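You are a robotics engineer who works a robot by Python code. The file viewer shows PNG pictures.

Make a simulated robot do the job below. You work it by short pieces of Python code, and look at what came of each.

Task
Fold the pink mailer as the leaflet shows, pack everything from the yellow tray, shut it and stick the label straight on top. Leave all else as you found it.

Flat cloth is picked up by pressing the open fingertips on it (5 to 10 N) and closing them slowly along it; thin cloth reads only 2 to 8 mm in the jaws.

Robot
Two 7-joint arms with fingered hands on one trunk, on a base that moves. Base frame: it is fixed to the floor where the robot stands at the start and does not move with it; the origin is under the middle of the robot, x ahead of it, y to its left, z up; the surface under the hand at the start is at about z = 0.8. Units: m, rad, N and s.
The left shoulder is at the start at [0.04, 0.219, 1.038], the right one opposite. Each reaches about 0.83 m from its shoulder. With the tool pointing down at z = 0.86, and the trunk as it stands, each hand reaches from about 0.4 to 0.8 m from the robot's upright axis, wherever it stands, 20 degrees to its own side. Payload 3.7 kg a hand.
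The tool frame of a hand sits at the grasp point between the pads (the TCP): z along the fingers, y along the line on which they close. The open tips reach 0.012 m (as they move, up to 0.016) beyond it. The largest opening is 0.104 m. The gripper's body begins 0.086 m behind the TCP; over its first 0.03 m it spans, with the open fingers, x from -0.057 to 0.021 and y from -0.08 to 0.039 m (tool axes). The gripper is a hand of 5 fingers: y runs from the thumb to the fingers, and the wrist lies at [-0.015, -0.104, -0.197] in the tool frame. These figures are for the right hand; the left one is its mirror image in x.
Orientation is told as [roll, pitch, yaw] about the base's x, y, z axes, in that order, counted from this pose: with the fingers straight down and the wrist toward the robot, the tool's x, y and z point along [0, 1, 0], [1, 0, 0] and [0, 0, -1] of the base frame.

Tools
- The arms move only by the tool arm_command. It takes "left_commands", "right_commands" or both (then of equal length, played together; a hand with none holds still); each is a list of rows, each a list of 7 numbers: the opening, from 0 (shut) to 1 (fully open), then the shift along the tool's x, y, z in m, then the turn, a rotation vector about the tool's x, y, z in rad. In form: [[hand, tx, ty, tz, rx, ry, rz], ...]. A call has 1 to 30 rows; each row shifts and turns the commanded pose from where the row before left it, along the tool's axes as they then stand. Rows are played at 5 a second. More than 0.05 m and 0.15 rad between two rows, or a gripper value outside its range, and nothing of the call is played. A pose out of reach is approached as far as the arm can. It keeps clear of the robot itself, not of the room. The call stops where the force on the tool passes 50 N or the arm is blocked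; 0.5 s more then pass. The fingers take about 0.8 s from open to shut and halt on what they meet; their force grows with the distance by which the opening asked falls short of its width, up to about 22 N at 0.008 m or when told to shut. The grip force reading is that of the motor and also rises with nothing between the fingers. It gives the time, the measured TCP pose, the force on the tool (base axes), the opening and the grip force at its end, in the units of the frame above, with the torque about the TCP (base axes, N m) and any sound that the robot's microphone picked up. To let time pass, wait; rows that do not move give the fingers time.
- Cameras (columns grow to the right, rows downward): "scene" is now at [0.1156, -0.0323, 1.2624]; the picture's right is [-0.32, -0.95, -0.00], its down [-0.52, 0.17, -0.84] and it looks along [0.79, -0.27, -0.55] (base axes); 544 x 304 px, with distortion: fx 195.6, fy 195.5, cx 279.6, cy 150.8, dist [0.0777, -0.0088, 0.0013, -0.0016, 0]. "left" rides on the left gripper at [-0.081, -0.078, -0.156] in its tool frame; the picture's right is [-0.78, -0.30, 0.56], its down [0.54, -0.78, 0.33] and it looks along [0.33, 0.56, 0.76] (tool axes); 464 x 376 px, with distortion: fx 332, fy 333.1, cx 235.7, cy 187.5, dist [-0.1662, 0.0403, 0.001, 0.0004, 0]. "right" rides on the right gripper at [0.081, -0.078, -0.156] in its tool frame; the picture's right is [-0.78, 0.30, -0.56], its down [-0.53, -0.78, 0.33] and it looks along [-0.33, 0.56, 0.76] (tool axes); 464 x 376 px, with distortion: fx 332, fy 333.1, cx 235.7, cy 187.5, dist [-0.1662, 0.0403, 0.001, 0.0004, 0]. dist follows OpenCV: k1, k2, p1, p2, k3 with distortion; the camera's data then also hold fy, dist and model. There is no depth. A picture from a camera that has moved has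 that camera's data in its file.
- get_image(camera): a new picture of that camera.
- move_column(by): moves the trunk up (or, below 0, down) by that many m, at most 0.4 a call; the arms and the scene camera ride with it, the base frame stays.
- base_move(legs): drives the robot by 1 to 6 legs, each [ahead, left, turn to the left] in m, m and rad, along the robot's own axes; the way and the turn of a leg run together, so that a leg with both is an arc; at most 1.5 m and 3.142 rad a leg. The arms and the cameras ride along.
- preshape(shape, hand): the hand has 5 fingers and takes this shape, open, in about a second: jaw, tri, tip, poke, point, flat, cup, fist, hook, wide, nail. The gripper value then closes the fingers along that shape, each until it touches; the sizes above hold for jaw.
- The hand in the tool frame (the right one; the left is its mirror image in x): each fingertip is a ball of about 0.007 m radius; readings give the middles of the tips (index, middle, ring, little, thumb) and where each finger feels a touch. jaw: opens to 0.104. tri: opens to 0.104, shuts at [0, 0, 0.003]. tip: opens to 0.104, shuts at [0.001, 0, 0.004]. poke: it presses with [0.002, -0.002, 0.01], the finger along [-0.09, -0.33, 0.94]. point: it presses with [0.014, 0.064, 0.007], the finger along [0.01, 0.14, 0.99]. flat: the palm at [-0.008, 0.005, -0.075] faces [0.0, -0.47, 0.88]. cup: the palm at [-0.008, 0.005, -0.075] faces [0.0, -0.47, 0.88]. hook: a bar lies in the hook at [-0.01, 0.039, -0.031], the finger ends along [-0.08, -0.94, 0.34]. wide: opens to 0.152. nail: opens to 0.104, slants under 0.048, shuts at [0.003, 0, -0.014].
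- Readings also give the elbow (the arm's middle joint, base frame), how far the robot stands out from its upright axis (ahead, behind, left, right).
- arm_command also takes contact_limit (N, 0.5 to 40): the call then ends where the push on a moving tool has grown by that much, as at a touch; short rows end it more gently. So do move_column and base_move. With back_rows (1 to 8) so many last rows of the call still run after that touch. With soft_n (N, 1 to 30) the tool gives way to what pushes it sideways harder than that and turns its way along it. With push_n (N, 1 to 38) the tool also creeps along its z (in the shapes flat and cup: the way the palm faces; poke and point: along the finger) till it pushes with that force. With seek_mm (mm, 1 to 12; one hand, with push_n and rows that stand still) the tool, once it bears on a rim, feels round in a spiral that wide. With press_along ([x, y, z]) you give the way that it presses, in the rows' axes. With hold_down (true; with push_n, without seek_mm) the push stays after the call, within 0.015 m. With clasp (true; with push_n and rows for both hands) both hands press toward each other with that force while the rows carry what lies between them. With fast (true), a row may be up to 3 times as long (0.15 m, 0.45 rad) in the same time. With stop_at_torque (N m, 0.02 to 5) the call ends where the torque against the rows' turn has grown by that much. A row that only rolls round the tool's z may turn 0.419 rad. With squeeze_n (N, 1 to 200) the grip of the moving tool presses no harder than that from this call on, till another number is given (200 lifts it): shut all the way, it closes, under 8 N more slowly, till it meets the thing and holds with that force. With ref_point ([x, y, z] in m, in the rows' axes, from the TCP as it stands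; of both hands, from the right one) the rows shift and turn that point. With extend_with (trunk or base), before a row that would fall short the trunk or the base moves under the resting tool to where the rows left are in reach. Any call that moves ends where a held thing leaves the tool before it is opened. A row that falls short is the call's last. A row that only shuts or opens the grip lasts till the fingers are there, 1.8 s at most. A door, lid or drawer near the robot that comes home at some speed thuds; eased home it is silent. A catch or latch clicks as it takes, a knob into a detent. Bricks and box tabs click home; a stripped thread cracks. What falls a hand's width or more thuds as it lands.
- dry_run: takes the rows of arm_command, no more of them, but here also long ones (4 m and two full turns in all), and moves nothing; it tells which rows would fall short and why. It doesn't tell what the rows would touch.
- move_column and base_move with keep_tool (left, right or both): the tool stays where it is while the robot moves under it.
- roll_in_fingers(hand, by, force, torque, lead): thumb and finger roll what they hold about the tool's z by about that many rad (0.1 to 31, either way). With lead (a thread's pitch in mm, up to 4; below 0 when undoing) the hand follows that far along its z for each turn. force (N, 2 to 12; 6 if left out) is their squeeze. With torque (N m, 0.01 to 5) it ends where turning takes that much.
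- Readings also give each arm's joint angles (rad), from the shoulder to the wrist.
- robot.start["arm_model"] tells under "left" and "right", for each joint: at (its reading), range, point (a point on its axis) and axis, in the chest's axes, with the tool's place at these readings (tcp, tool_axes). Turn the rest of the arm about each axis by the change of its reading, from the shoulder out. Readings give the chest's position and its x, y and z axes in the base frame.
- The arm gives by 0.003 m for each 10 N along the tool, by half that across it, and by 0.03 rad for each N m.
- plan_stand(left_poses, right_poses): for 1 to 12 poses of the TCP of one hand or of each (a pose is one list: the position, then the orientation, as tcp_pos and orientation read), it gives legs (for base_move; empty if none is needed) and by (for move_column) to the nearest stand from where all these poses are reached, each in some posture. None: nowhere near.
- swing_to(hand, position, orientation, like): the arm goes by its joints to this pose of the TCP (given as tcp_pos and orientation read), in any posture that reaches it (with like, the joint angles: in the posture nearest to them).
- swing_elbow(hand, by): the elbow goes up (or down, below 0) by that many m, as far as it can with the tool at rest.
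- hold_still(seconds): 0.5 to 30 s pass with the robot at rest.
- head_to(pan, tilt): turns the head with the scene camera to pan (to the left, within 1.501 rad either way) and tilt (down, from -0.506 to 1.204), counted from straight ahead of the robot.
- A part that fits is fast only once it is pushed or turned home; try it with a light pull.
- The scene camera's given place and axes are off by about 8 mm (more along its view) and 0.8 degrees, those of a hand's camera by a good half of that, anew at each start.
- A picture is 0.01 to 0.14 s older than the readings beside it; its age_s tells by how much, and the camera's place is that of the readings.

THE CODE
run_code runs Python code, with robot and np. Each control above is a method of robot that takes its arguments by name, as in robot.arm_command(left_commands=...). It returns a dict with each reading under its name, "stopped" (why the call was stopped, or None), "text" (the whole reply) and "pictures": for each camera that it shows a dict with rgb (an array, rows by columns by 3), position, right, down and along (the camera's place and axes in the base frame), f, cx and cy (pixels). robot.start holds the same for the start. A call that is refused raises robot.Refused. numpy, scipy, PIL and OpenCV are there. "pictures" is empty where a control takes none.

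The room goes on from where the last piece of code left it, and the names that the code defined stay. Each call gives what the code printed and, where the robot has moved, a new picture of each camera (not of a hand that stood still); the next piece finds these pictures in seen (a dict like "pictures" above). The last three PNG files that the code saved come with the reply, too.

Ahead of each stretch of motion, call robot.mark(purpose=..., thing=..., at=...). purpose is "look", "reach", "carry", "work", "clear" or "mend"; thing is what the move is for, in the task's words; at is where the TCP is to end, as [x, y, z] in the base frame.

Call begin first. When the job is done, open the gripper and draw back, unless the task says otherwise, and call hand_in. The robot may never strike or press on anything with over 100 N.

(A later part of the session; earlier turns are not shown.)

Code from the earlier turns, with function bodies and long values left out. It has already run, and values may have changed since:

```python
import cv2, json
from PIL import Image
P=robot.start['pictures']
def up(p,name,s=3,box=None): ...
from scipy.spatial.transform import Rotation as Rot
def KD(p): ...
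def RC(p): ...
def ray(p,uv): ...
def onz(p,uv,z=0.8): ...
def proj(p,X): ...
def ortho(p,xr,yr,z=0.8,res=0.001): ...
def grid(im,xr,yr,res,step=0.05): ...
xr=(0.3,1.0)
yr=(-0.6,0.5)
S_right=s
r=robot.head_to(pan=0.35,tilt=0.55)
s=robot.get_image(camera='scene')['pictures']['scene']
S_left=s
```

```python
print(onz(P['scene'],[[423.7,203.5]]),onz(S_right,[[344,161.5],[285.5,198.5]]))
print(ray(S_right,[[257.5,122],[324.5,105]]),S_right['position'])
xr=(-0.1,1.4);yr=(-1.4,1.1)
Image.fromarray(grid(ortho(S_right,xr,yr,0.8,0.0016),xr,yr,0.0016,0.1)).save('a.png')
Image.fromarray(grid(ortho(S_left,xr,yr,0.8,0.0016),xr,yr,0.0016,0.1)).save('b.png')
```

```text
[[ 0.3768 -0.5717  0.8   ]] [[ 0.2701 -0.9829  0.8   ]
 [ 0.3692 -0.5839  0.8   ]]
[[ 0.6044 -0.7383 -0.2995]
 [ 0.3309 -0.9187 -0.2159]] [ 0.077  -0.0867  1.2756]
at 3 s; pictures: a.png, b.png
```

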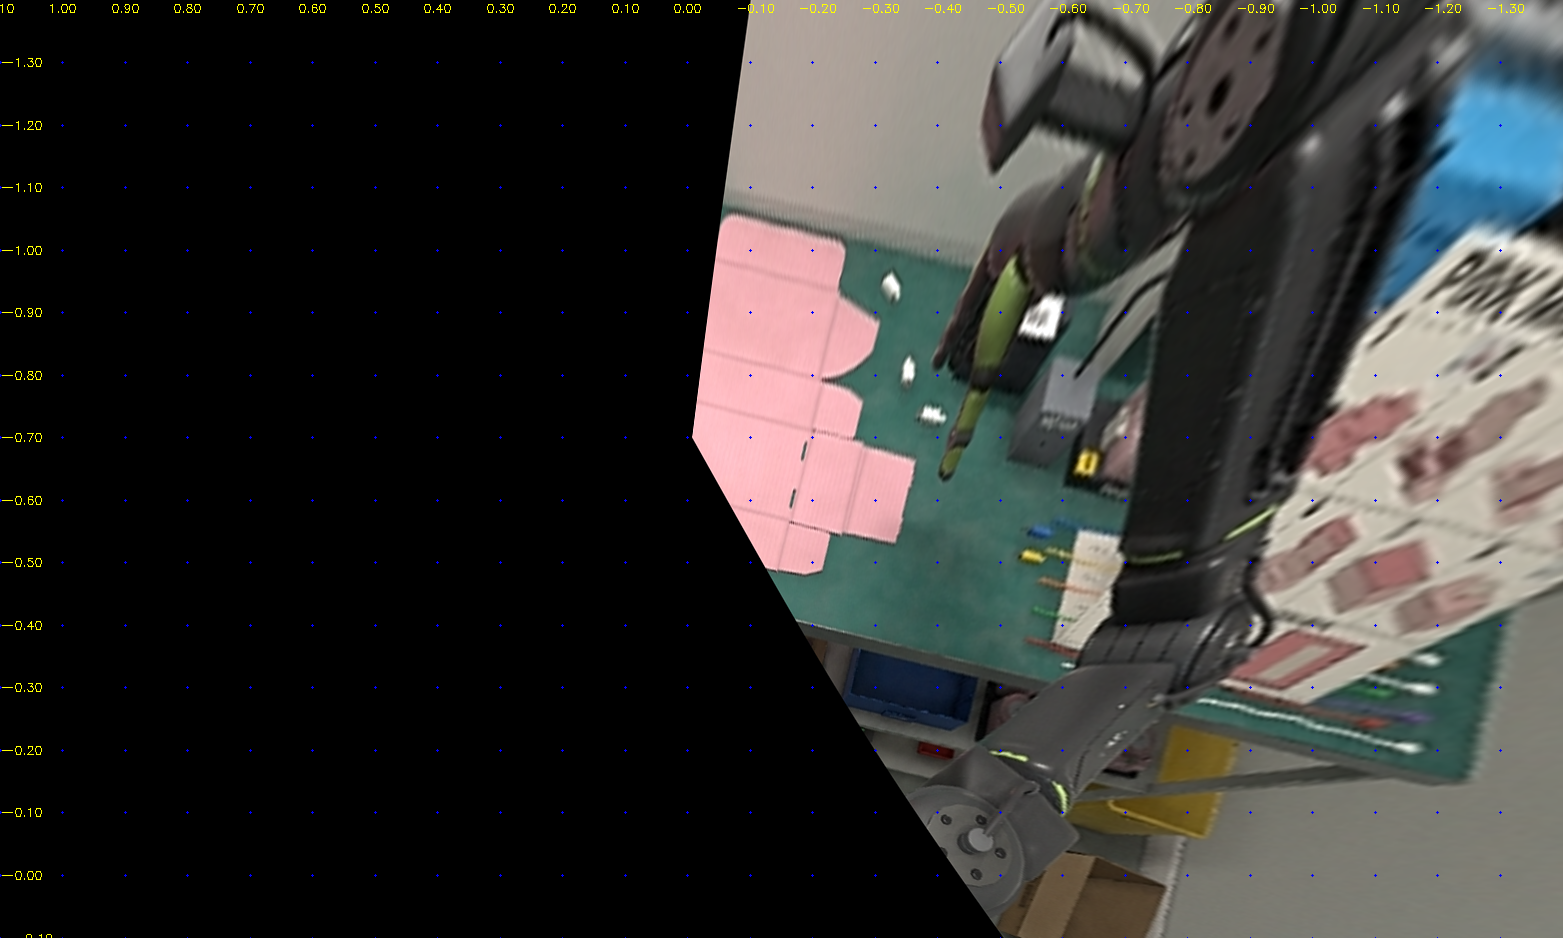

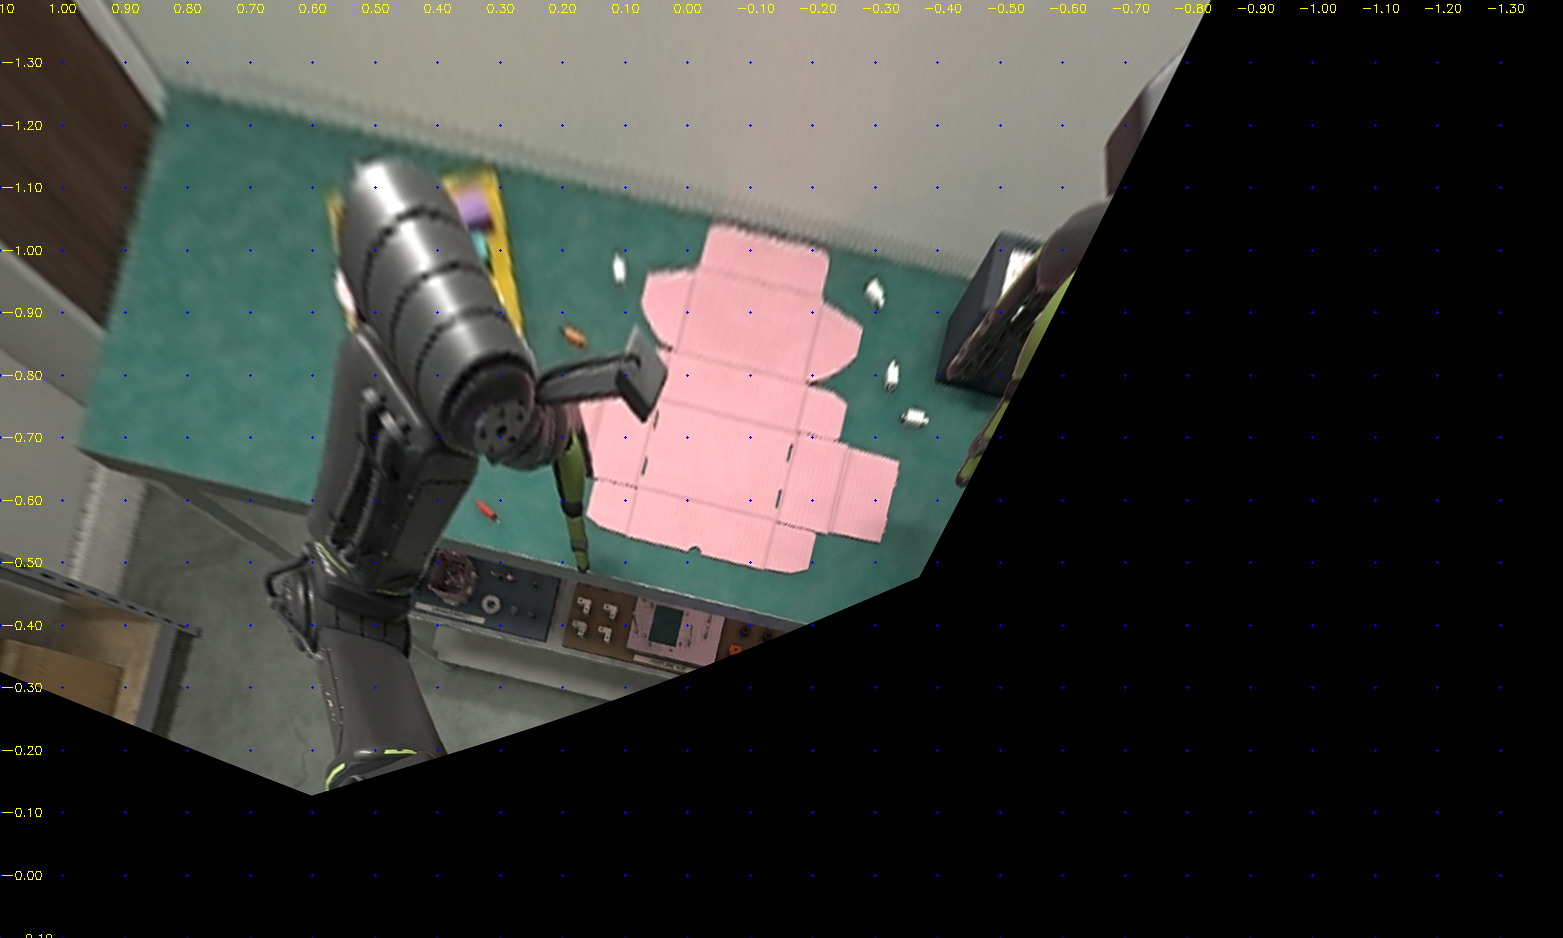

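```python
from scipy.optimize import least_squares
from scipy.spatial.transform import Slerp
AM=robot.start['arm_model']
R0=np.array([[0,1,0],[1,0,0],[0,0,-1.]]).T
def o2R(o): return Rot.from_euler('xyz',o).as_matrix()@R0
def R2o(R): return Rot.from_matrix(R@R0.T).as_euler('xyz')
def rv(v): return Rot.from_rotvec(v).as_matrix()
def Rz(a): return rv([0,0,a])
def Ry(a): return rv([0,a,0])
def Rx(a): return rv([a,0,0])
def _rod(a,t):
    K=np.array([[0,-a[2],a[1]],[a[2],0,-a[0]],[-a[1],a[0],0]]); return np.eye(3)+np.sin(t)*K+(1-np.cos(t))*K@K
AMn={h:dict(at=np.array(AM[h]['at']),rng=np.array(AM[h]['range']),pt=np.array(AM[h]['point']),ax=np.array(AM[h]['axis'])/np.linalg.norm(AM[h]['axis'],axis=1)[:,None],tcp=np.array(AM[h]['tcp']),R=np.array(AM[h]['tool_axes']).T) for h in('left','right')}
def fk(h,q,jac=False):
    m=AMn[h]; R=np.eye(3); t=np.zeros(3); pts=[];axs=[]
    for i in range(7):
        pts.append(R@m['pt'][i]+t); axs.append(R@m['ax'][i])
        Ri=_rod(m['ax'][i],q[i]-m['at'][i]); ti=m['pt'][i]-Ri@m['pt'][i]
        t=R@ti+t; R=R@Ri
    p=R@m['tcp']+t; Rt=R@m['R']; pts=np.array(pts);axs=np.array(axs)
    if jac: return p,Rt,pts,np.r_[np.cross(axs,p-pts).T,axs.T]
    return p,Rt,pts
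def ik(h,p,R,q0,chest,margin=0.03,it=60):
    cp,cR=chest; p=cR.T@(np.array(p)-cp); R=cR.T@R
    lo=AMn[h]['rng'][:,0]+margin; hi=AMn[h]['rng'][:,1]-margin
    q=np.clip(np.array(q0,float),lo,hi); W=np.array([1,1,1,.25,.25,.25])
    for k in range(it):
        pp,RR,pts,J=fk(h,q,True)
        e=np.r_[p-pp,Rot.from_matrix(R@RR.T).as_rotvec()]*W
        if np.linalg.norm(e)<3e-4: break
        J=J*W[:,None]; free=np.ones(7)
        for _ in range(3):
            Jf=J*free; dq=Jf.T@np.linalg.solve(Jf@Jf.T+1e-4*np.eye(6),e)
            bad=((q<=lo+1e-6)&(dq<0))|((q>=hi-1e-6)&(dq>0))
            if not bad.any(): break
            free[bad]=0
        dq*=min(1,0.3/max(1e-9,np.abs(dq).max())); q=np.clip(q+dq,lo,hi)
    return q,np.linalg.norm(e),(cR@pts.T).T+cp
ST={'r':r}
def upd(r):
    ST['r']=r; return r
def pose(h,r=None):
    r=r or ST['r']; return np.array(r[h+'_tcp_pos']),o2R(r[h+'_orientation'])
def chest(r=None):
    r=r or ST['r']; return np.array(r['chest position']),RC({'right':r['chest axes'][0],'down':r['chest axes'][1],'along':r['chest axes'][2]}).T
def Q(h): return np.array(ST['r'][h+'_joint angles'])
CAM={}
for h in('left','right'):
    p,R=pose(h,robot.start); c=P[h]
    CAM[h]=(R.T@(c['position']-p),R.T@RC(c).T); print(h,CAM[h])
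def campose(h,p,R):
    c=dict(P[h]); c['position']=p+R@CAM[h][0]; M=R@CAM[h][1]; c['right'],c['down'],c['along']=M.T; return c
BL=np.array([0.375,-0.575,0.8]);BR=np.array([0.27,-0.98,0.8]);TL=np.array([0.504,-0.609,1.064]);TR=BR+TL-BL
LF=np.array([BL,BR,TR,TL]); 
rng=np.random.default_rng(0); best=[]
p0,Rr=pose('right')
for k in range(6000):
    p=np.array([rng.uniform(0.1,0.4),rng.uniform(-0.65,-0.4),rng.uniform(0.9,1.15)])
    o=np.array([rng.uniform(-1.2,0.3),rng.uniform(-1.0,0.3),rng.uniform(-1.0,0.6)])
    R=o2R(o); c=campose('right',p,R); uv=proj(c,LF)
    if (uv<3).any() or (uv[:,0]>460).any() or (uv[:,1]>372).any(): continue
    m=np.zeros((376,464),np.uint8); cv2.fillPoly(m,[uv.astype(np.int32)],1)
    hm=np.zeros((376,464),np.uint8); cv2.fillPoly(hm,[np.array([[240,160],[330,115],[464,160],[464,376],[350,376],[350,300],[190,365],[180,340],[270,230],[300,200]])],1)
    occ=(m*hm).sum(); 
    if occ>0.03*m.sum(): continue
    q,e,pts=ik('right',p,R,Q('right'),chest())
    if e<1e-3: best.append((m.sum(),p,o,q,uv))
best.sort(key=lambda a:-a[0])
for b in best[:8]: print(b[0],b[1],b[2],b[3],b[4].round().tolist())
```

```text
left (array([-0.0809, -0.0769, -0.156 ]), array([[-0.7761,  0.5341,  0.3353],
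       [-0.2955, -0.7777,  0.5548],
       [ 0.5571,  0.3315,  0.7614]]))
right (array([ 0.0816, -0.0767, -0.1547]), array([[-0.7759, -0.5351, -0.3341],
       [ 0.2946, -0.7757,  0.5581],
       [-0.5579,  0.3346,  0.7595]]))
code6:69: RuntimeWarning: overflow encountered in scalar negative
  best.sort(key=lambda a:-a[0])
54129 [ 0.2052 -0.6024  1.0402] [-0.926  -0.1551  0.0468] [ 1.5135  2.4955 -1.0605  2.3637  1.1823 -0.9355 -0.2167] [[20.0, 49.0], [106.0, 302.0], [266.0, 265.0], [292.0, 28.0]]
53082 [ 0.178  -0.6091  1.1108] [-1.0017 -0.1154  0.4637] [ 1.7602  2.4228 -0.8866  2.045   1.8274 -1.1452 -1.0882] [[11.0, 72.0], [20.0, 353.0], [199.0, 341.0], [235.0, 102.0]]
49673 [ 0.2755 -0.543   1.0822] [-1.1263  0.0842  0.1928] [ 1.4984  2.0403 -0.8061  2.4163  1.0941 -1.4419 -0.3109] [[6.0, 69.0], [23.0, 315.0], [189.0, 327.0], [272.0, 128.0]]
42956 [ 0.1135 -0.5893  1.035 ] [-1.1659 -0.0679  0.2515] [ 2.5406  2.5347 -1.07    2.4181  1.3848 -1.5909 -1.1458] [[89.0, 7.0], [67.0, 266.0], [220.0, 264.0], [294.0, 61.0]]
40045 [ 0.1438 -0.5473  1.0421] [-0.1742 -0.6623 -0.5399] [ 2.3652  2.5326 -1.0318  2.4831  1.3415 -1.4771  0.1595] [[10.0, 222.0], [220.0, 297.0], [287.0, 171.0], [133.0, 26.0]]
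38595 [ 0.2643 -0.5356  1.0947] [-0.6604 -0.1519 -0.3709] [ 1.2972  1.7572 -0.4482  2.244   1.0803 -1.9771  0.3102] [[5.0, 151.0], [167.0, 275.0], [297.0, 215.0], [239.0, 28.0]]
36210 [ 0.1517 -0.5278  1.0826] [-0.6492 -0.3553 -0.1456] [ 1.779   2.4834 -0.7242  2.4501  1.5206 -1.3701 -0.0202] [[24.0, 138.0], [160.0, 299.0], [279.0, 226.0], [218.0, 37.0]]
35413 [ 0.3389 -0.5286  1.0396] [-0.419  -0.5582 -0.7143] [ 1.1682  1.6899 -0.7387  2.3814  0.5978 -1.8794  1.0194] [[13.0, 320.0], [203.0, 309.0], [291.0, 191.0], [196.0, 60.0]]
at 3 s; pictures: none, as the robot has not moved
```

```python
GR={'left':1.0,'right':1.0}; CMD={}
def start_pose(h):
    pm,Rm=pose(h)
    if h in CMD and CMD[h] is not None: return CMD[h]
    return pm,Rm
def interp(a,b,n):
    d=Rot.from_matrix(a[1].T@b[1]).as_rotvec()
    return [(a[0]+(b[0]-a[0])*t,a[1]@rv(d*t),a[2]+(b[2]-a[2])*t) for t in np.arange(1,n+1)/n]
def nsteps(a,b,v,w):
    return max(1,int(np.ceil(max(np.linalg.norm(b[0]-a[0])/v,Rot.from_matrix(a[1].T@b[1]).magnitude()/w)-1e-9)))
def path(h,wps,v=0.04,w=0.13):
    """wps: (p,R[,grip[,v]])"""
    p,R=start_pose(h); a=(p,R,GR[h]); out=[]
    for wp in wps:
        b=(np.array(wp[0],float) if wp[0] is not None else a[0],wp[1] if wp[1] is not None else a[1],wp[2] if len(wp)>2 and wp[2] is not None else a[2])
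        out+=interp(a,b,nsteps(a,b,wp[3] if len(wp)>3 else v,w)); a=b
    return out
def torows(h,ps):
    p,R=start_pose(h); rows=[]
    for (p2,R2,g) in ps:
        rows.append([float(np.clip(g,0,1))]+(R.T@(p2-p)).tolist()+Rot.from_matrix(R.T@R2).as_rotvec().tolist()); p,R=p2,R2
    return rows
def brief(r,hs=('left','right')):
    print('t',r['t'],'stopped:',r['stopped'])
    for h in hs: print(' ',h,np.array(r[h+'_tcp_pos']),np.array(r[h+'_orientation']),'F',r[h+'_force'],'T',r[h+'_torque'],'w',r[h+'_grip_width'],'ff',r[h+'_finger_force'])
    known=('t:','left_tcp','left_ori','left_force','left_torque','left_grip','left_finger_force','left_shape','left_fingertips','left_joint','left_elbow','right_tcp','right_ori','right_force','right_torque','right_grip','right_finger_force','right_shape','right_fingertips','right_joint','right_elbow','trunk travel','robot x','stands out','chest ','head pan')
    for l in r['text'].split('\n'):
        if l.strip() and not l.startswith(known): print('  >',l)
def play(L=None,R=None,quiet=False,**kw):
    n=max(len(L or []),len(R or []))
    if L is not None and R is not None:
        L=L+[L[-1]]*(n-len(L)); R=R+[R[-1]]*(n-len(R))
    k=int(np.ceil(n/30)); m=int(np.ceil(n/k))
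    for i in range(0,n,m):
        args={}
        for h,ps in(('left',L),('right',R)):
            if ps is not None: args[h+'_commands']=torows(h,ps[i:i+m])
        r=upd(robot.arm_command(**args,**kw))
        for h,ps in(('left',L),('right',R)):
            if ps is not None:
                e=ps[i:i+m][-1]; GR[h]=e[2]; pm,Rm=pose(h)
                err=np.linalg.norm(pm-e[0]); er=Rot.from_matrix(Rm.T@e[1]).magnitude()
                CMD[h]=None
                if not quiet and (err>0.003 or er>0.02): print('  off',h,pm-e[0],round(er,3))
        if r['stopped']: break
    if not quiet: brief(r,[h for h,ps in(('left',L),('right',R)) if ps is not None])
    return r
def dry(h,ps):
    if len(ps)>30:
        idx=np.unique(np.linspace(0,len(ps)-1,30).round().astype(int)); ps=[ps[i] for i in idx]
    r=robot.dry_run(**{h+'_commands':torows(h,ps)}); print(h,r['text'][:700]); return r
def snap(c): return robot.get_image(camera=c)['pictures'][c]
ps=path('right',[([0.2755,-0.543,1.0822],o2R([-1.1,0.05,0.18]))])
print(len(ps)); dry('right',ps)
```

```text
9
right every row is in reach
right fingertips at the last pose, as now bent (base frame): [[0.331, -0.532, 1.074], [0.334, -0.54, 1.088], [0.336, -0.544, 1.105], [0.333, -0.534, 1.127], [0.217, -0.554, 1.085]]
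at 3 s; pictures: scene
```

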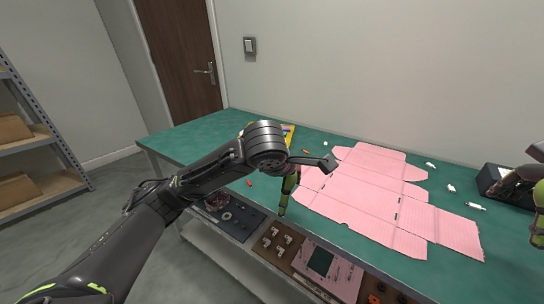

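```python
robot.mark(purpose='look',thing='leaflet',at=[0.2755,-0.543,1.082])
r=play(R=ps)
c=snap('right'); LEAF=c
ims=[snap('right')['rgb'].astype(float) for _ in range(6)]
LEAF['rgb']=np.mean(ims,0).astype(np.uint8)
uv=proj(c,LF); print(uv)
up(LEAF,'a.png',3)
```

```text
t 5.7 stopped: None
  right [ 0.2758 -0.5424  1.0821] [-1.104  0.05   0.182] F [-0.8, 0.1, -0.3] T [-0.03, 0.01, 0.02] w 0.1038 ff 0.0
  > right joints allow a turn about the tool's z of: [0.175, -3.316]
[[  0.5552  77.9749]
 [ 29.2184 320.0012]
 [195.0013 325.7624]
 [268.1253 124.7272]]
at 6 s; pictures: scene, right, a.png
```

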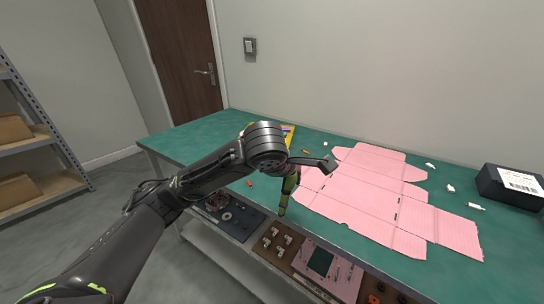

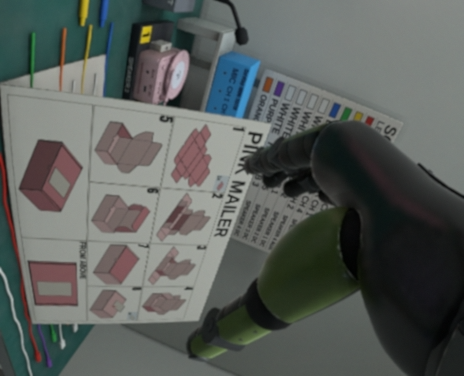

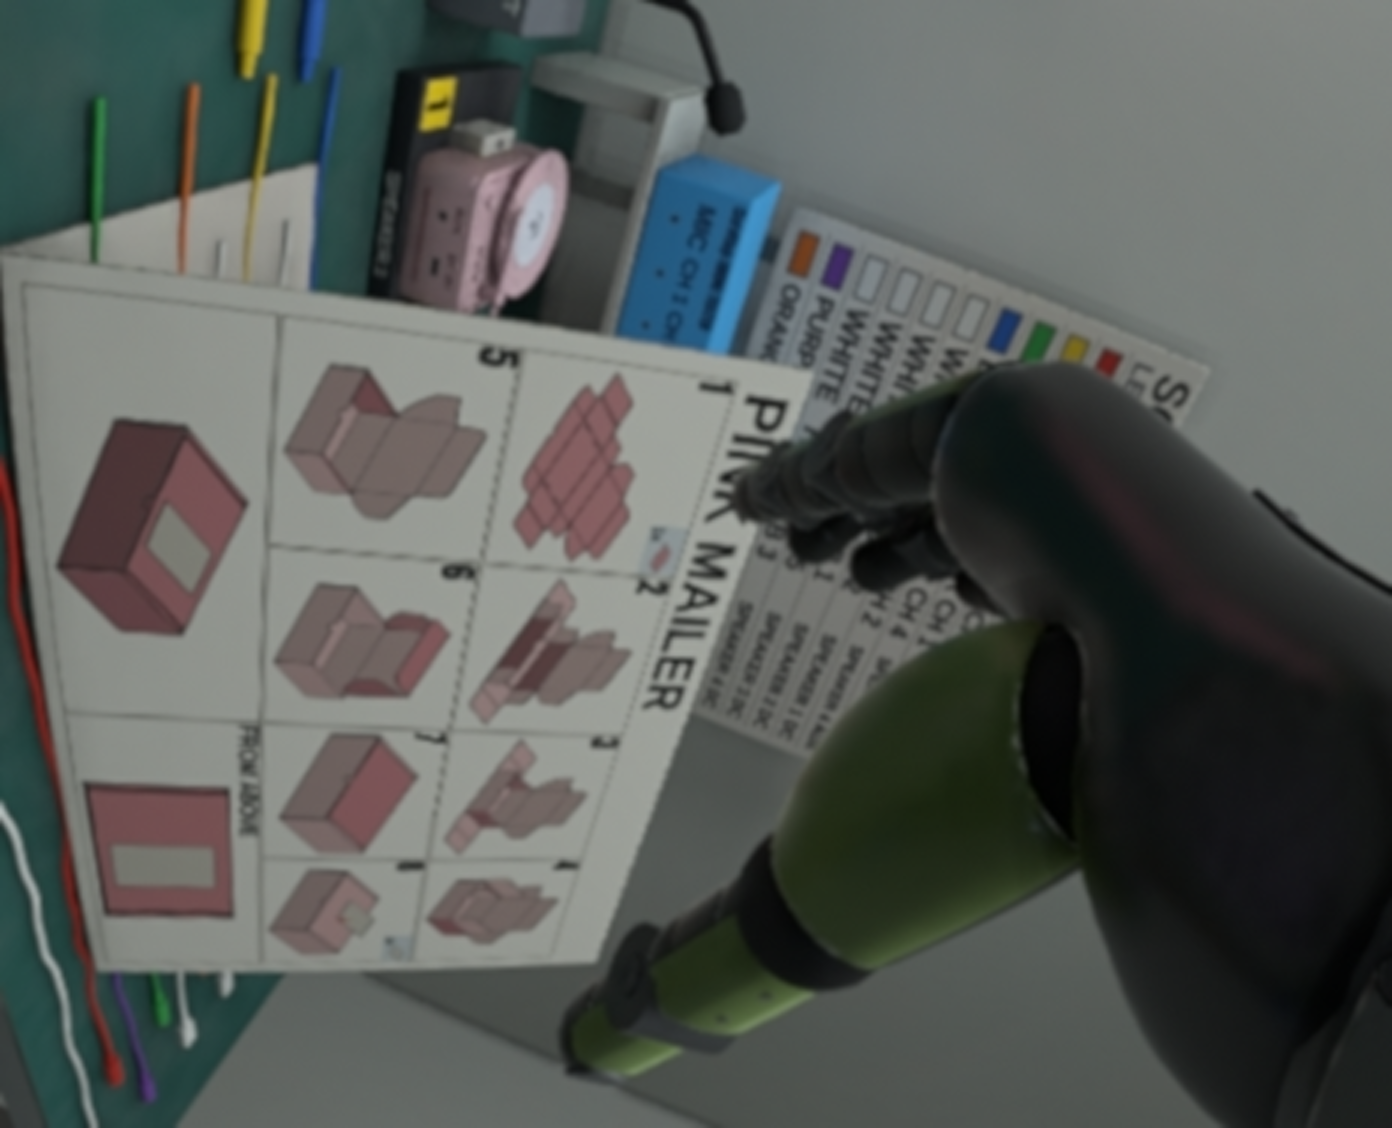

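```python
K,D=KD(LEAF)
src=np.array([[812,372],[598,962],[98,970],[2,252]])/3.0-0.33
n=cv2.undistortPointsIter(src.reshape(-1,1,2),K,D,None,None,(3,100,1e-9)).reshape(-1,2)
W,H=1680,1200
Hm=cv2.getPerspectiveTransform(np.float32([[0,0],[W,0],[W,H],[0,H]]),np.float32(n))
g=np.stack(np.meshgrid(np.arange(W),np.arange(H)),-1).reshape(-1,1,2).astype(np.float32)
nn=cv2.perspectiveTransform(g,Hm).reshape(-1,2)
uv,_=cv2.projectPoints(np.c_[nn,np.ones(len(nn))].astype(float),np.zeros(3),np.zeros(3),K,D)
uv=uv.reshape(H,W,2).astype(np.float32)
im=LEAF['rgb'].astype(np.float32); im=np.clip((im+1.2*(im-cv2.GaussianBlur(im,(0,0),1.2)))*1.5,0,255).astype(np.uint8)
Image.fromarray(cv2.remap(im,uv[...,0],uv[...,1],cv2.INTER_CUBIC)).save('a.png')
s=snap('scene'); S2=s
up(s,'b.png',10,(450,145,544,230))
```

```text
at 6 s; pictures: a.png, b.png
```

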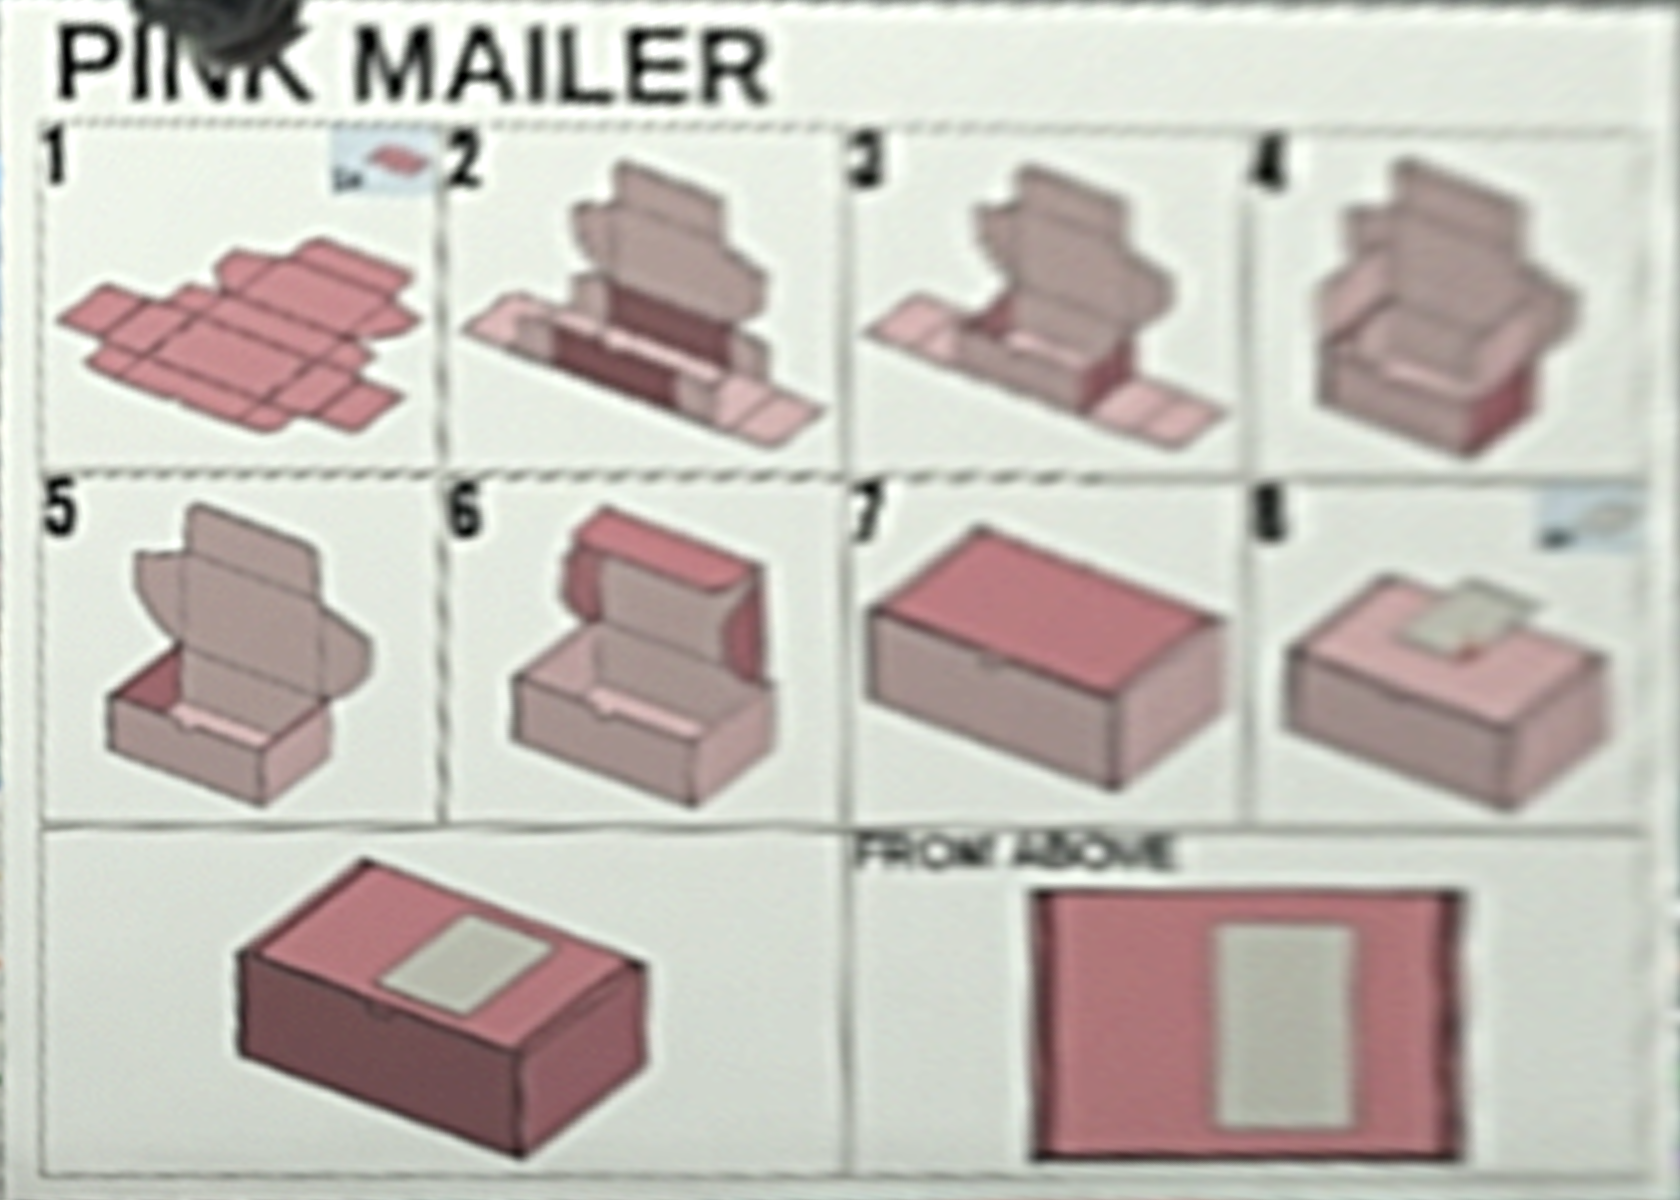

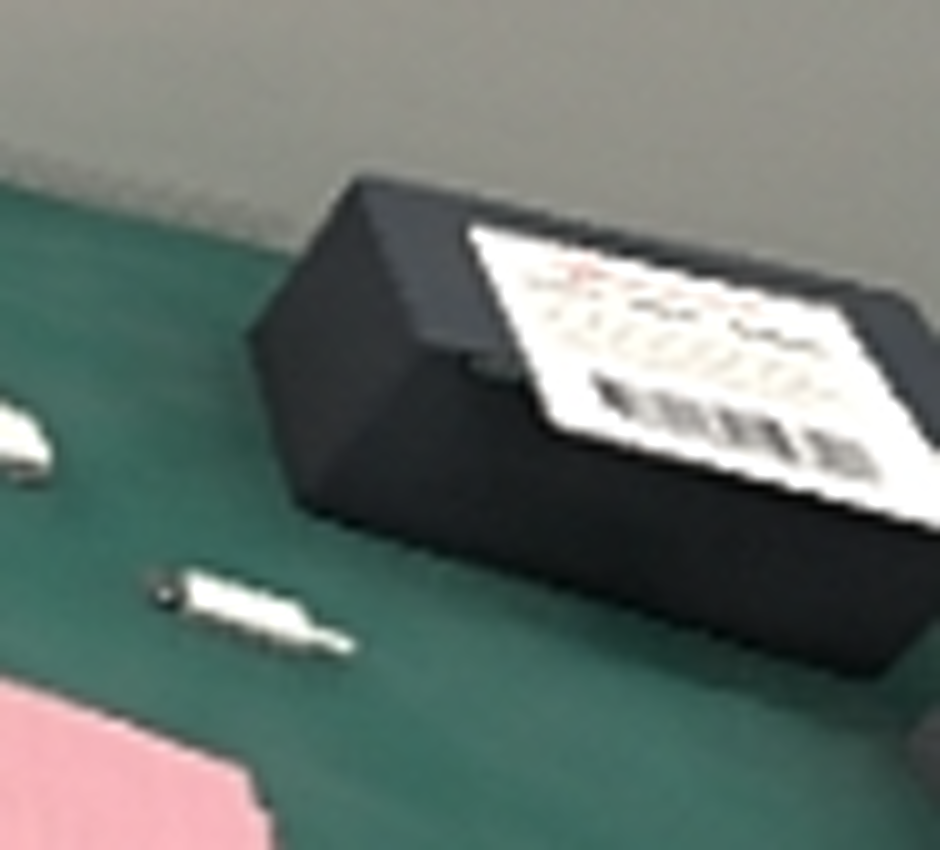

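```python
def sharp(im,a=1.0,s=1.2,g=1.0):
    im=im.astype(np.float32); return np.clip((im+a*(im-cv2.GaussianBlur(im,(0,0),s)))*g,0,255).astype(np.uint8)
up(sharp(P['right']['rgb'],1,1.2,1.2),'a.png',5,(0,0,290,290))
up(sharp(P['left']['rgb'],1,1.2,1.0),'b.png',5,(150,0,464,220))
S2['rgb']=np.mean([snap('scene')['rgb'].astype(float) for _ in range(8)],0).astype(np.uint8)
up(S2,'c.png',7,(280,130,500,275))
```

```text
at 6 s; pictures: a.png, b.png, c.png
```

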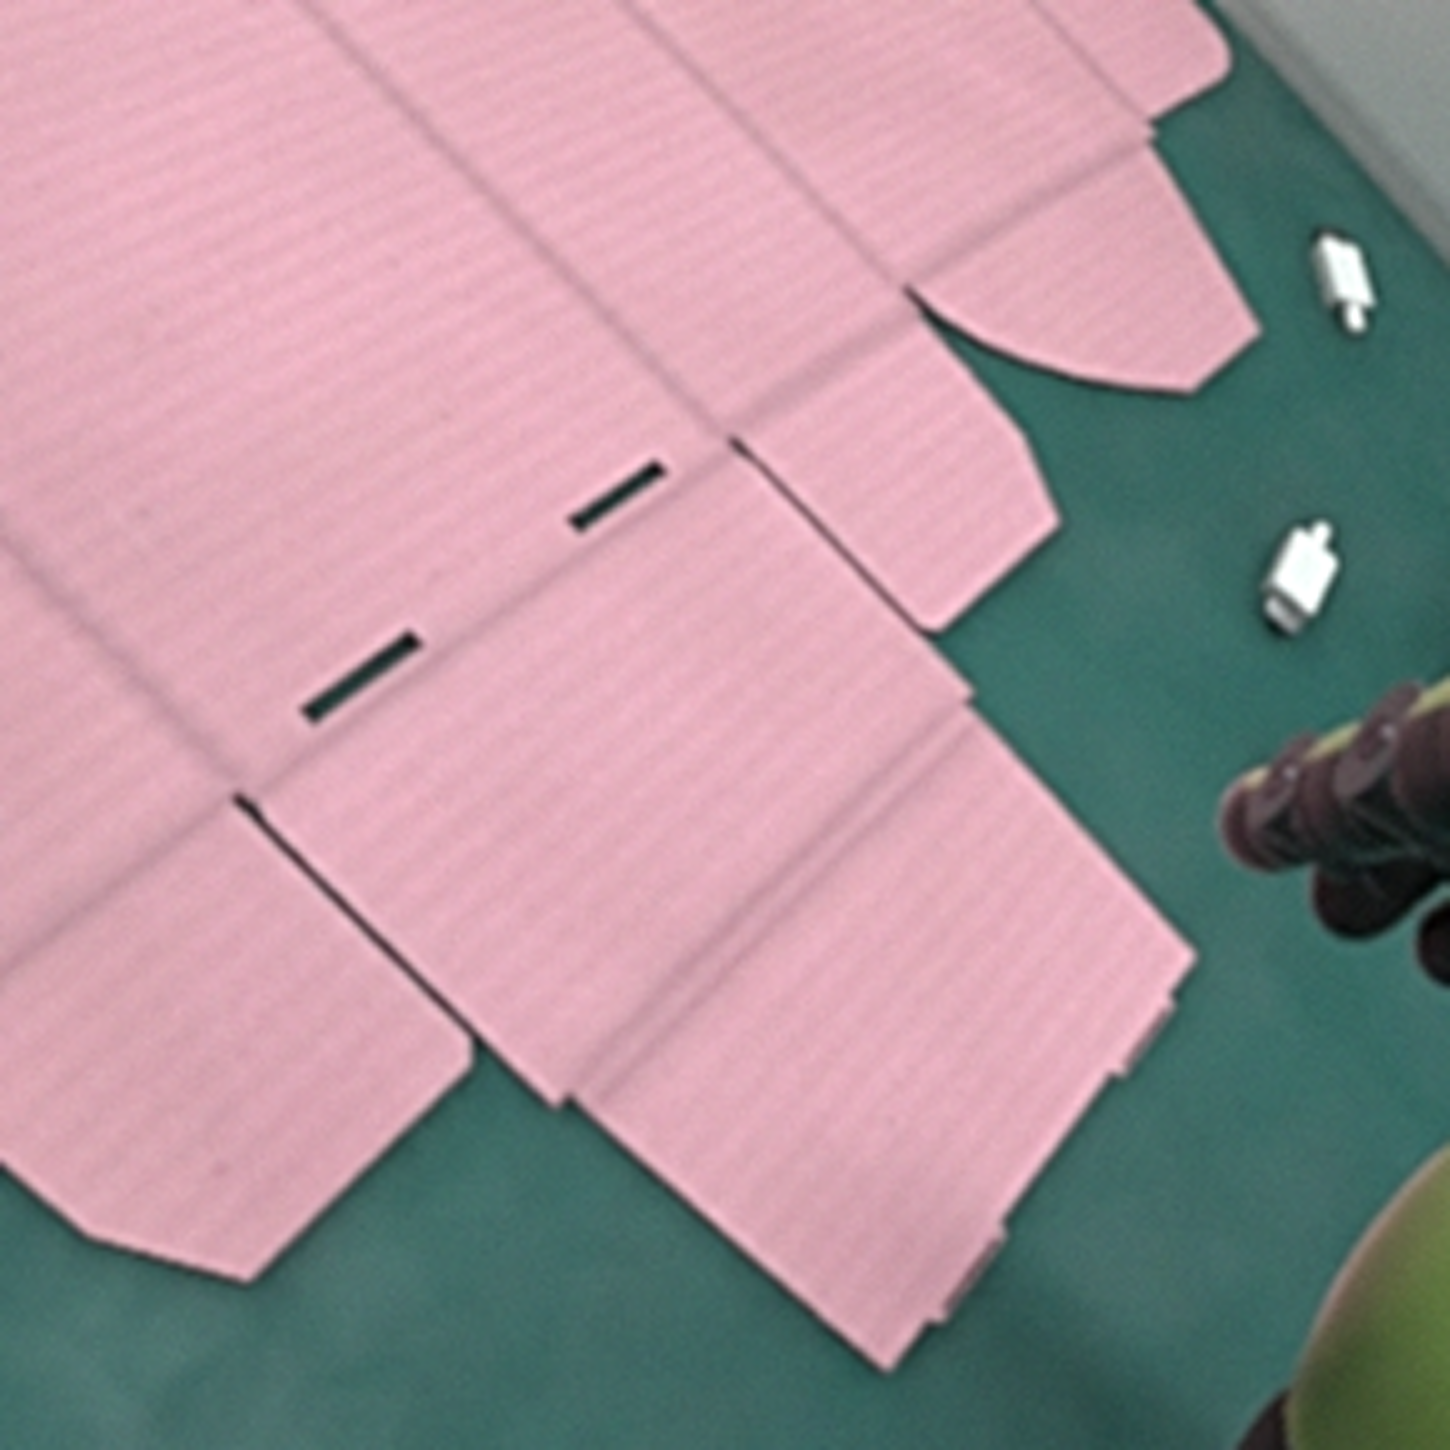

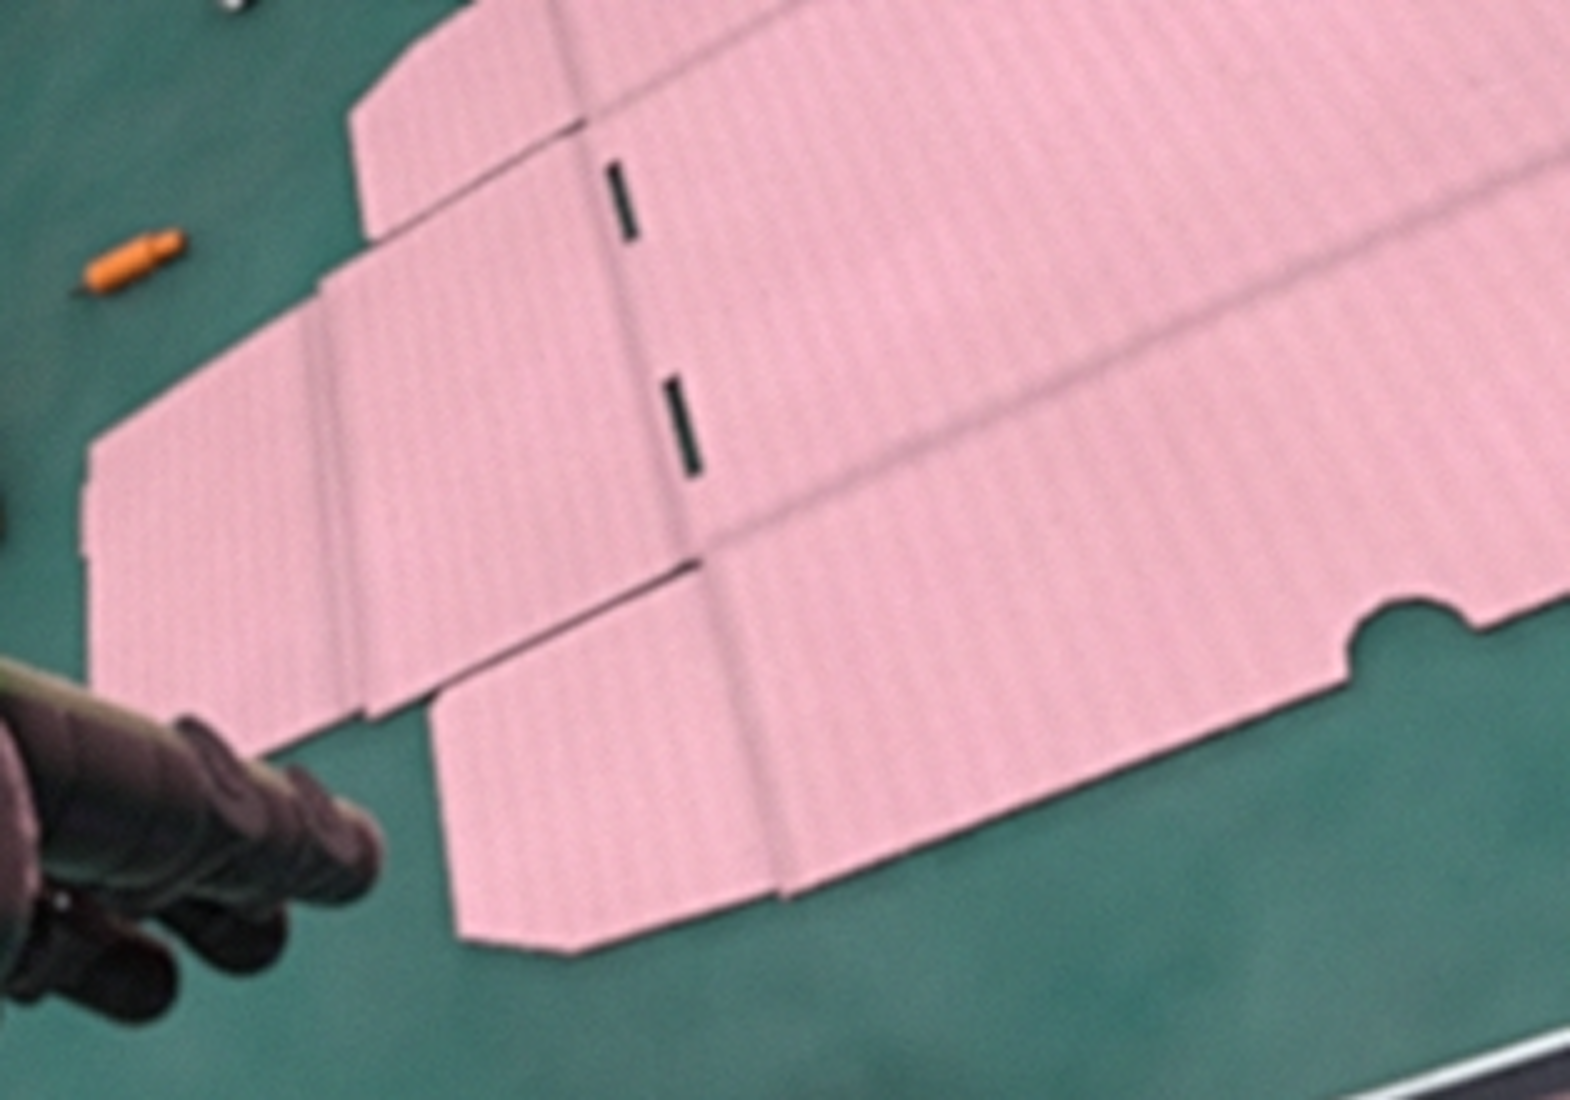

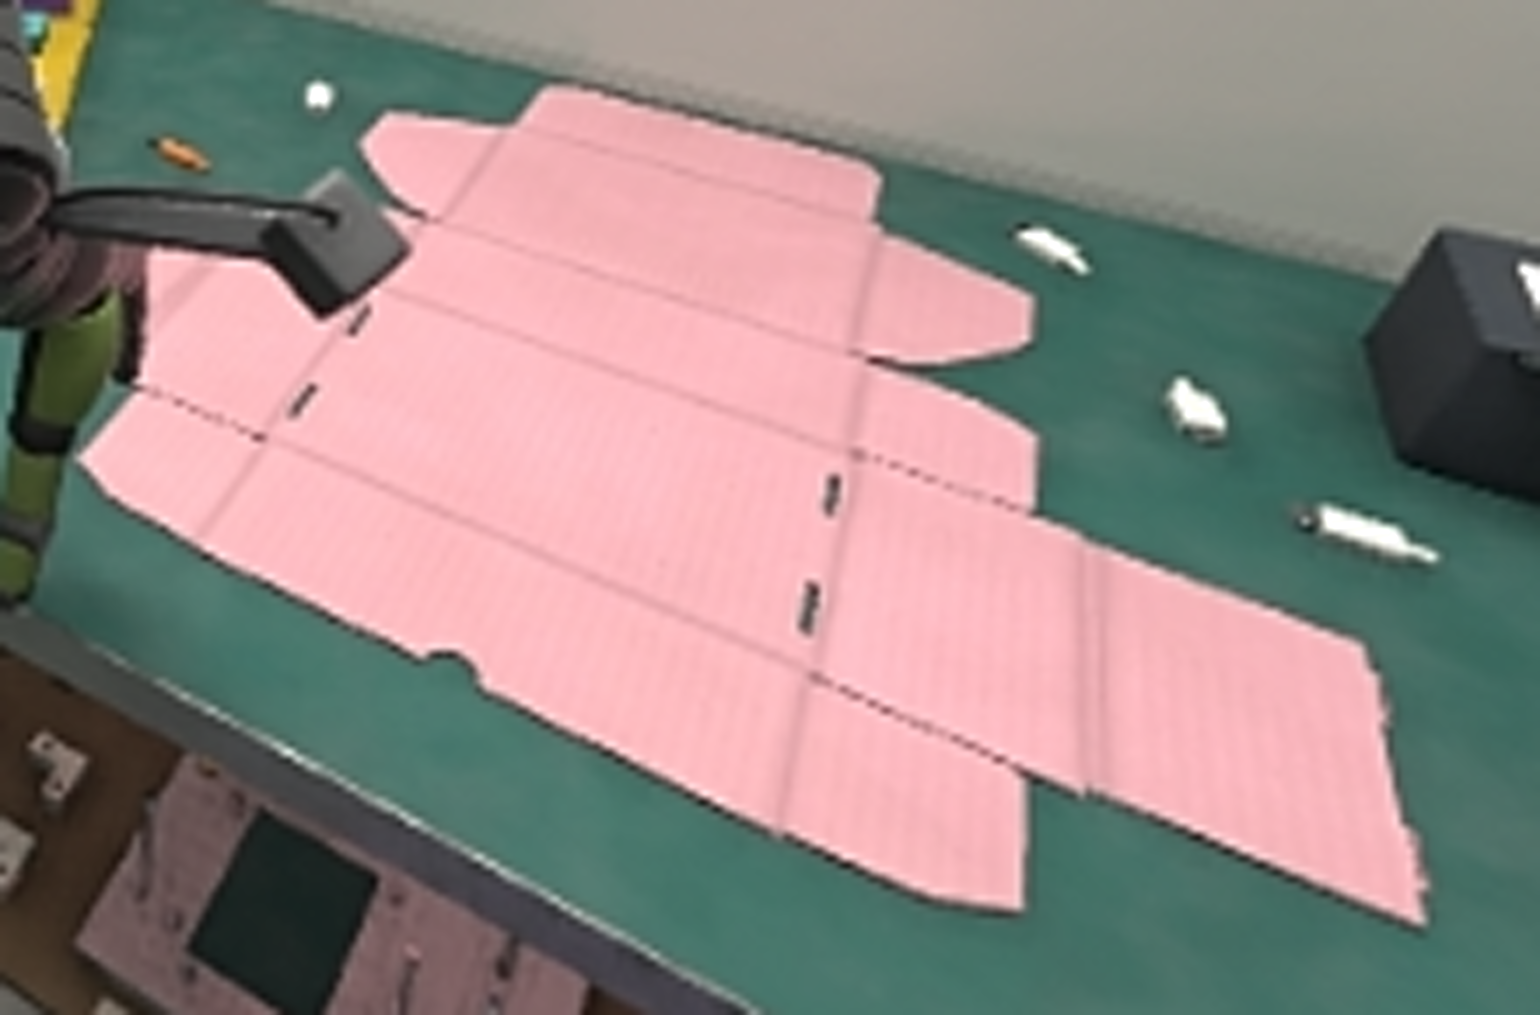

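```python
def px(pts,s,o=(0,0)): return (np.array(pts,float)+0.5)/s-0.5+np.array(o)
Rp={'bfR':(236,797),'bbR':(731,440),'s1a':(310,716),'s1b':(415,637),'s2a':(576,526),'s2b':(660,466),'owf':(556,1110),'owb':(974,691),'iwf0':(570,1096),'iwb0':(968,703),'iwf':(888,1374),'iwb':(1198,957),'earf1':(472,1068),'earf2':(248,1282),'earf3':(90,1238),'earb1':(938,632),'earb2':(1061,521),'earb3':(1024,435),'lidh':(906,288),'w1':(1193,392),'w2':(1262,329),'lidf':(1155,133),'flap':(1232,65),'tab1':(944,1322),'tab2':(1005,1240)}
Lp={'bfL':(700,562),'bbL':(586,122),'s1a':(695,476),'s1b':(671,376),'s2a':(631,240),'s2b':(613,162),'owf':(367,722),'owb':(320,281),'iwb':(90,445),'earf1':(430,708),'earf2':(458,938),'earf3':(574,953),'fwL':(785,901),'n1':(1349,682),'n2':(1479,631),'earb2':(349,118),'earb3':(415,45)}
Sp={'bfR':(811,677),'bbR':(855,454),'bfL':(264,438),'owf':(1083,797),'iwf':(1425,926),'iwb':(1365,646),'earf2':(1023,911),'fwR':(777,833),'n1':(420,659),'n2':(484,686),'earf2L':(77,460),'w1':(1032,341),'w2':(1034,297),'w2L':(386,112),'w1L':(359,145),'lidh':(865,359),'lidhL':(428,218),'flapL':(545,86),'flapR':(878,168),'earb2':(1039,437)}
th=np.radians(-13.0); c0=np.array([0.665,-0.055,0])
for nm,pts,cam,s,o in(('R',Rp,P['right'],5,(0,0)),('L',Lp,P['left'],5,(150,0)),('S',Sp,S2,7,(280,130))):
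    X=onz(cam,px(list(pts.values()),s,o),0.8015); B=(X-c0)@Rz(th)
    print(nm,{k:(round(b[0]*1000,1),round(b[1]*1000,1)) for k,b in zip(pts,B.tolist())})
```

```text
R {'bfR': (-75.7, -118.3), 'bbR': (76.1, -120.7), 's1a': (-52.8, -114.6), 's1b': (-23.4, -114.6), 's2a': (25.5, -115.9), 's2b': (54.7, -115.9), 'owf': (-76.8, -205.0), 'owb': (75.0, -206.6), 'iwf0': (-72.7, -205.1), 'iwb0': (70.9, -207.6), 'iwf': (-71.2, -291.4), 'iwb': (66.0, -294.0), 'earf1': (-82.2, -187.6), 'earf2': (-139.7, -186.1), 'earf3': (-152.2, -161.5), 'earb1': (80.1, -189.8), 'earb2': (139.7, -190.6), 'earb3': (152.9, -166.2), 'lidh': (160.0, -114.0), 'w1': (221.3, -188.9), 'w2': (270.9, -188.7), 'lidf': (303.5, -115.7), 'flap': (371.7, -109.6), 'tab1': (-54.1, -294.8), 'tab2': (-29.9, -295.4)}
L {'bfL': (-79.4, 116.2), 'bbL': (74.4, 114.7), 's1a': (-56.7, 112.3), 's1b': (-25.7, 111.5), 's2a': (23.1, 111.8), 's2b': (53.6, 110.7), 'owf': (-78.0, 204.1), 'owb': (77.2, 202.8), 'iwb': (71.5, 292.6), 'earf1': (-82.7, 186.7), 'earf2': (-142.4, 187.8), 'earf3': (-156.1, 161.6), 'fwL': (-162.6, 116.3), 'n1': (-163.5, 10.5), 'n2': (-163.6, -11.7), 'earb2': (140.3, 185.7), 'earb3': (154.0, 159.4)}
S {'bfR': (-79.5, -106.0), 'bbR': (67.6, -107.9), 'bfL': (-75.3, 123.3), 'owf': (-80.9, -188.9), 'iwf': (-72.9, -275.0), 'iwb': (58.1, -276.7), 'earf2': (-141.0, -172.2), 'fwR': (-157.3, -103.5), 'n1': (-156.9, 21.4), 'n2': (-155.2, -3.1), 'earf2L': (-137.2, 191.1), 'w1': (208.8, -171.8), 'w2': (252.7, -171.9), 'w2L': (260.0, 181.7), 'w1L': (209.1, 181.6), 'lidh': (146.6, -105.1), 'lidhL': (151.1, 117.6), 'flapL': (353.8, 102.8), 'flapR': (355.0, -93.2), 'earb2': (127.5, -175.5)}
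at 6 s; pictures: none, as the robot has not moved
```

```python
robot.mark(purpose='reach',thing='pink mailer',at=[0.45,-0.2,0.93])
r=upd(robot.preshape(shape='nail',hand='right')); print(r['right_fingertips'],r['right_grip_width'])
r=upd(robot.head_to(pan=-0.1,tilt=1.0))
s=snap('scene'); up(s,'a.png',3)
```

```text
[[0.0003, 0.0579, 0.0013], [-0.0089, -0.0032, -0.0426], [-0.0252, -0.0073, -0.0523], [-0.0362, -0.0097, -0.0548], [0.0006, -0.0587, 0.0018]] 0.0977
at 8 s; pictures: scene, right, a.png
```

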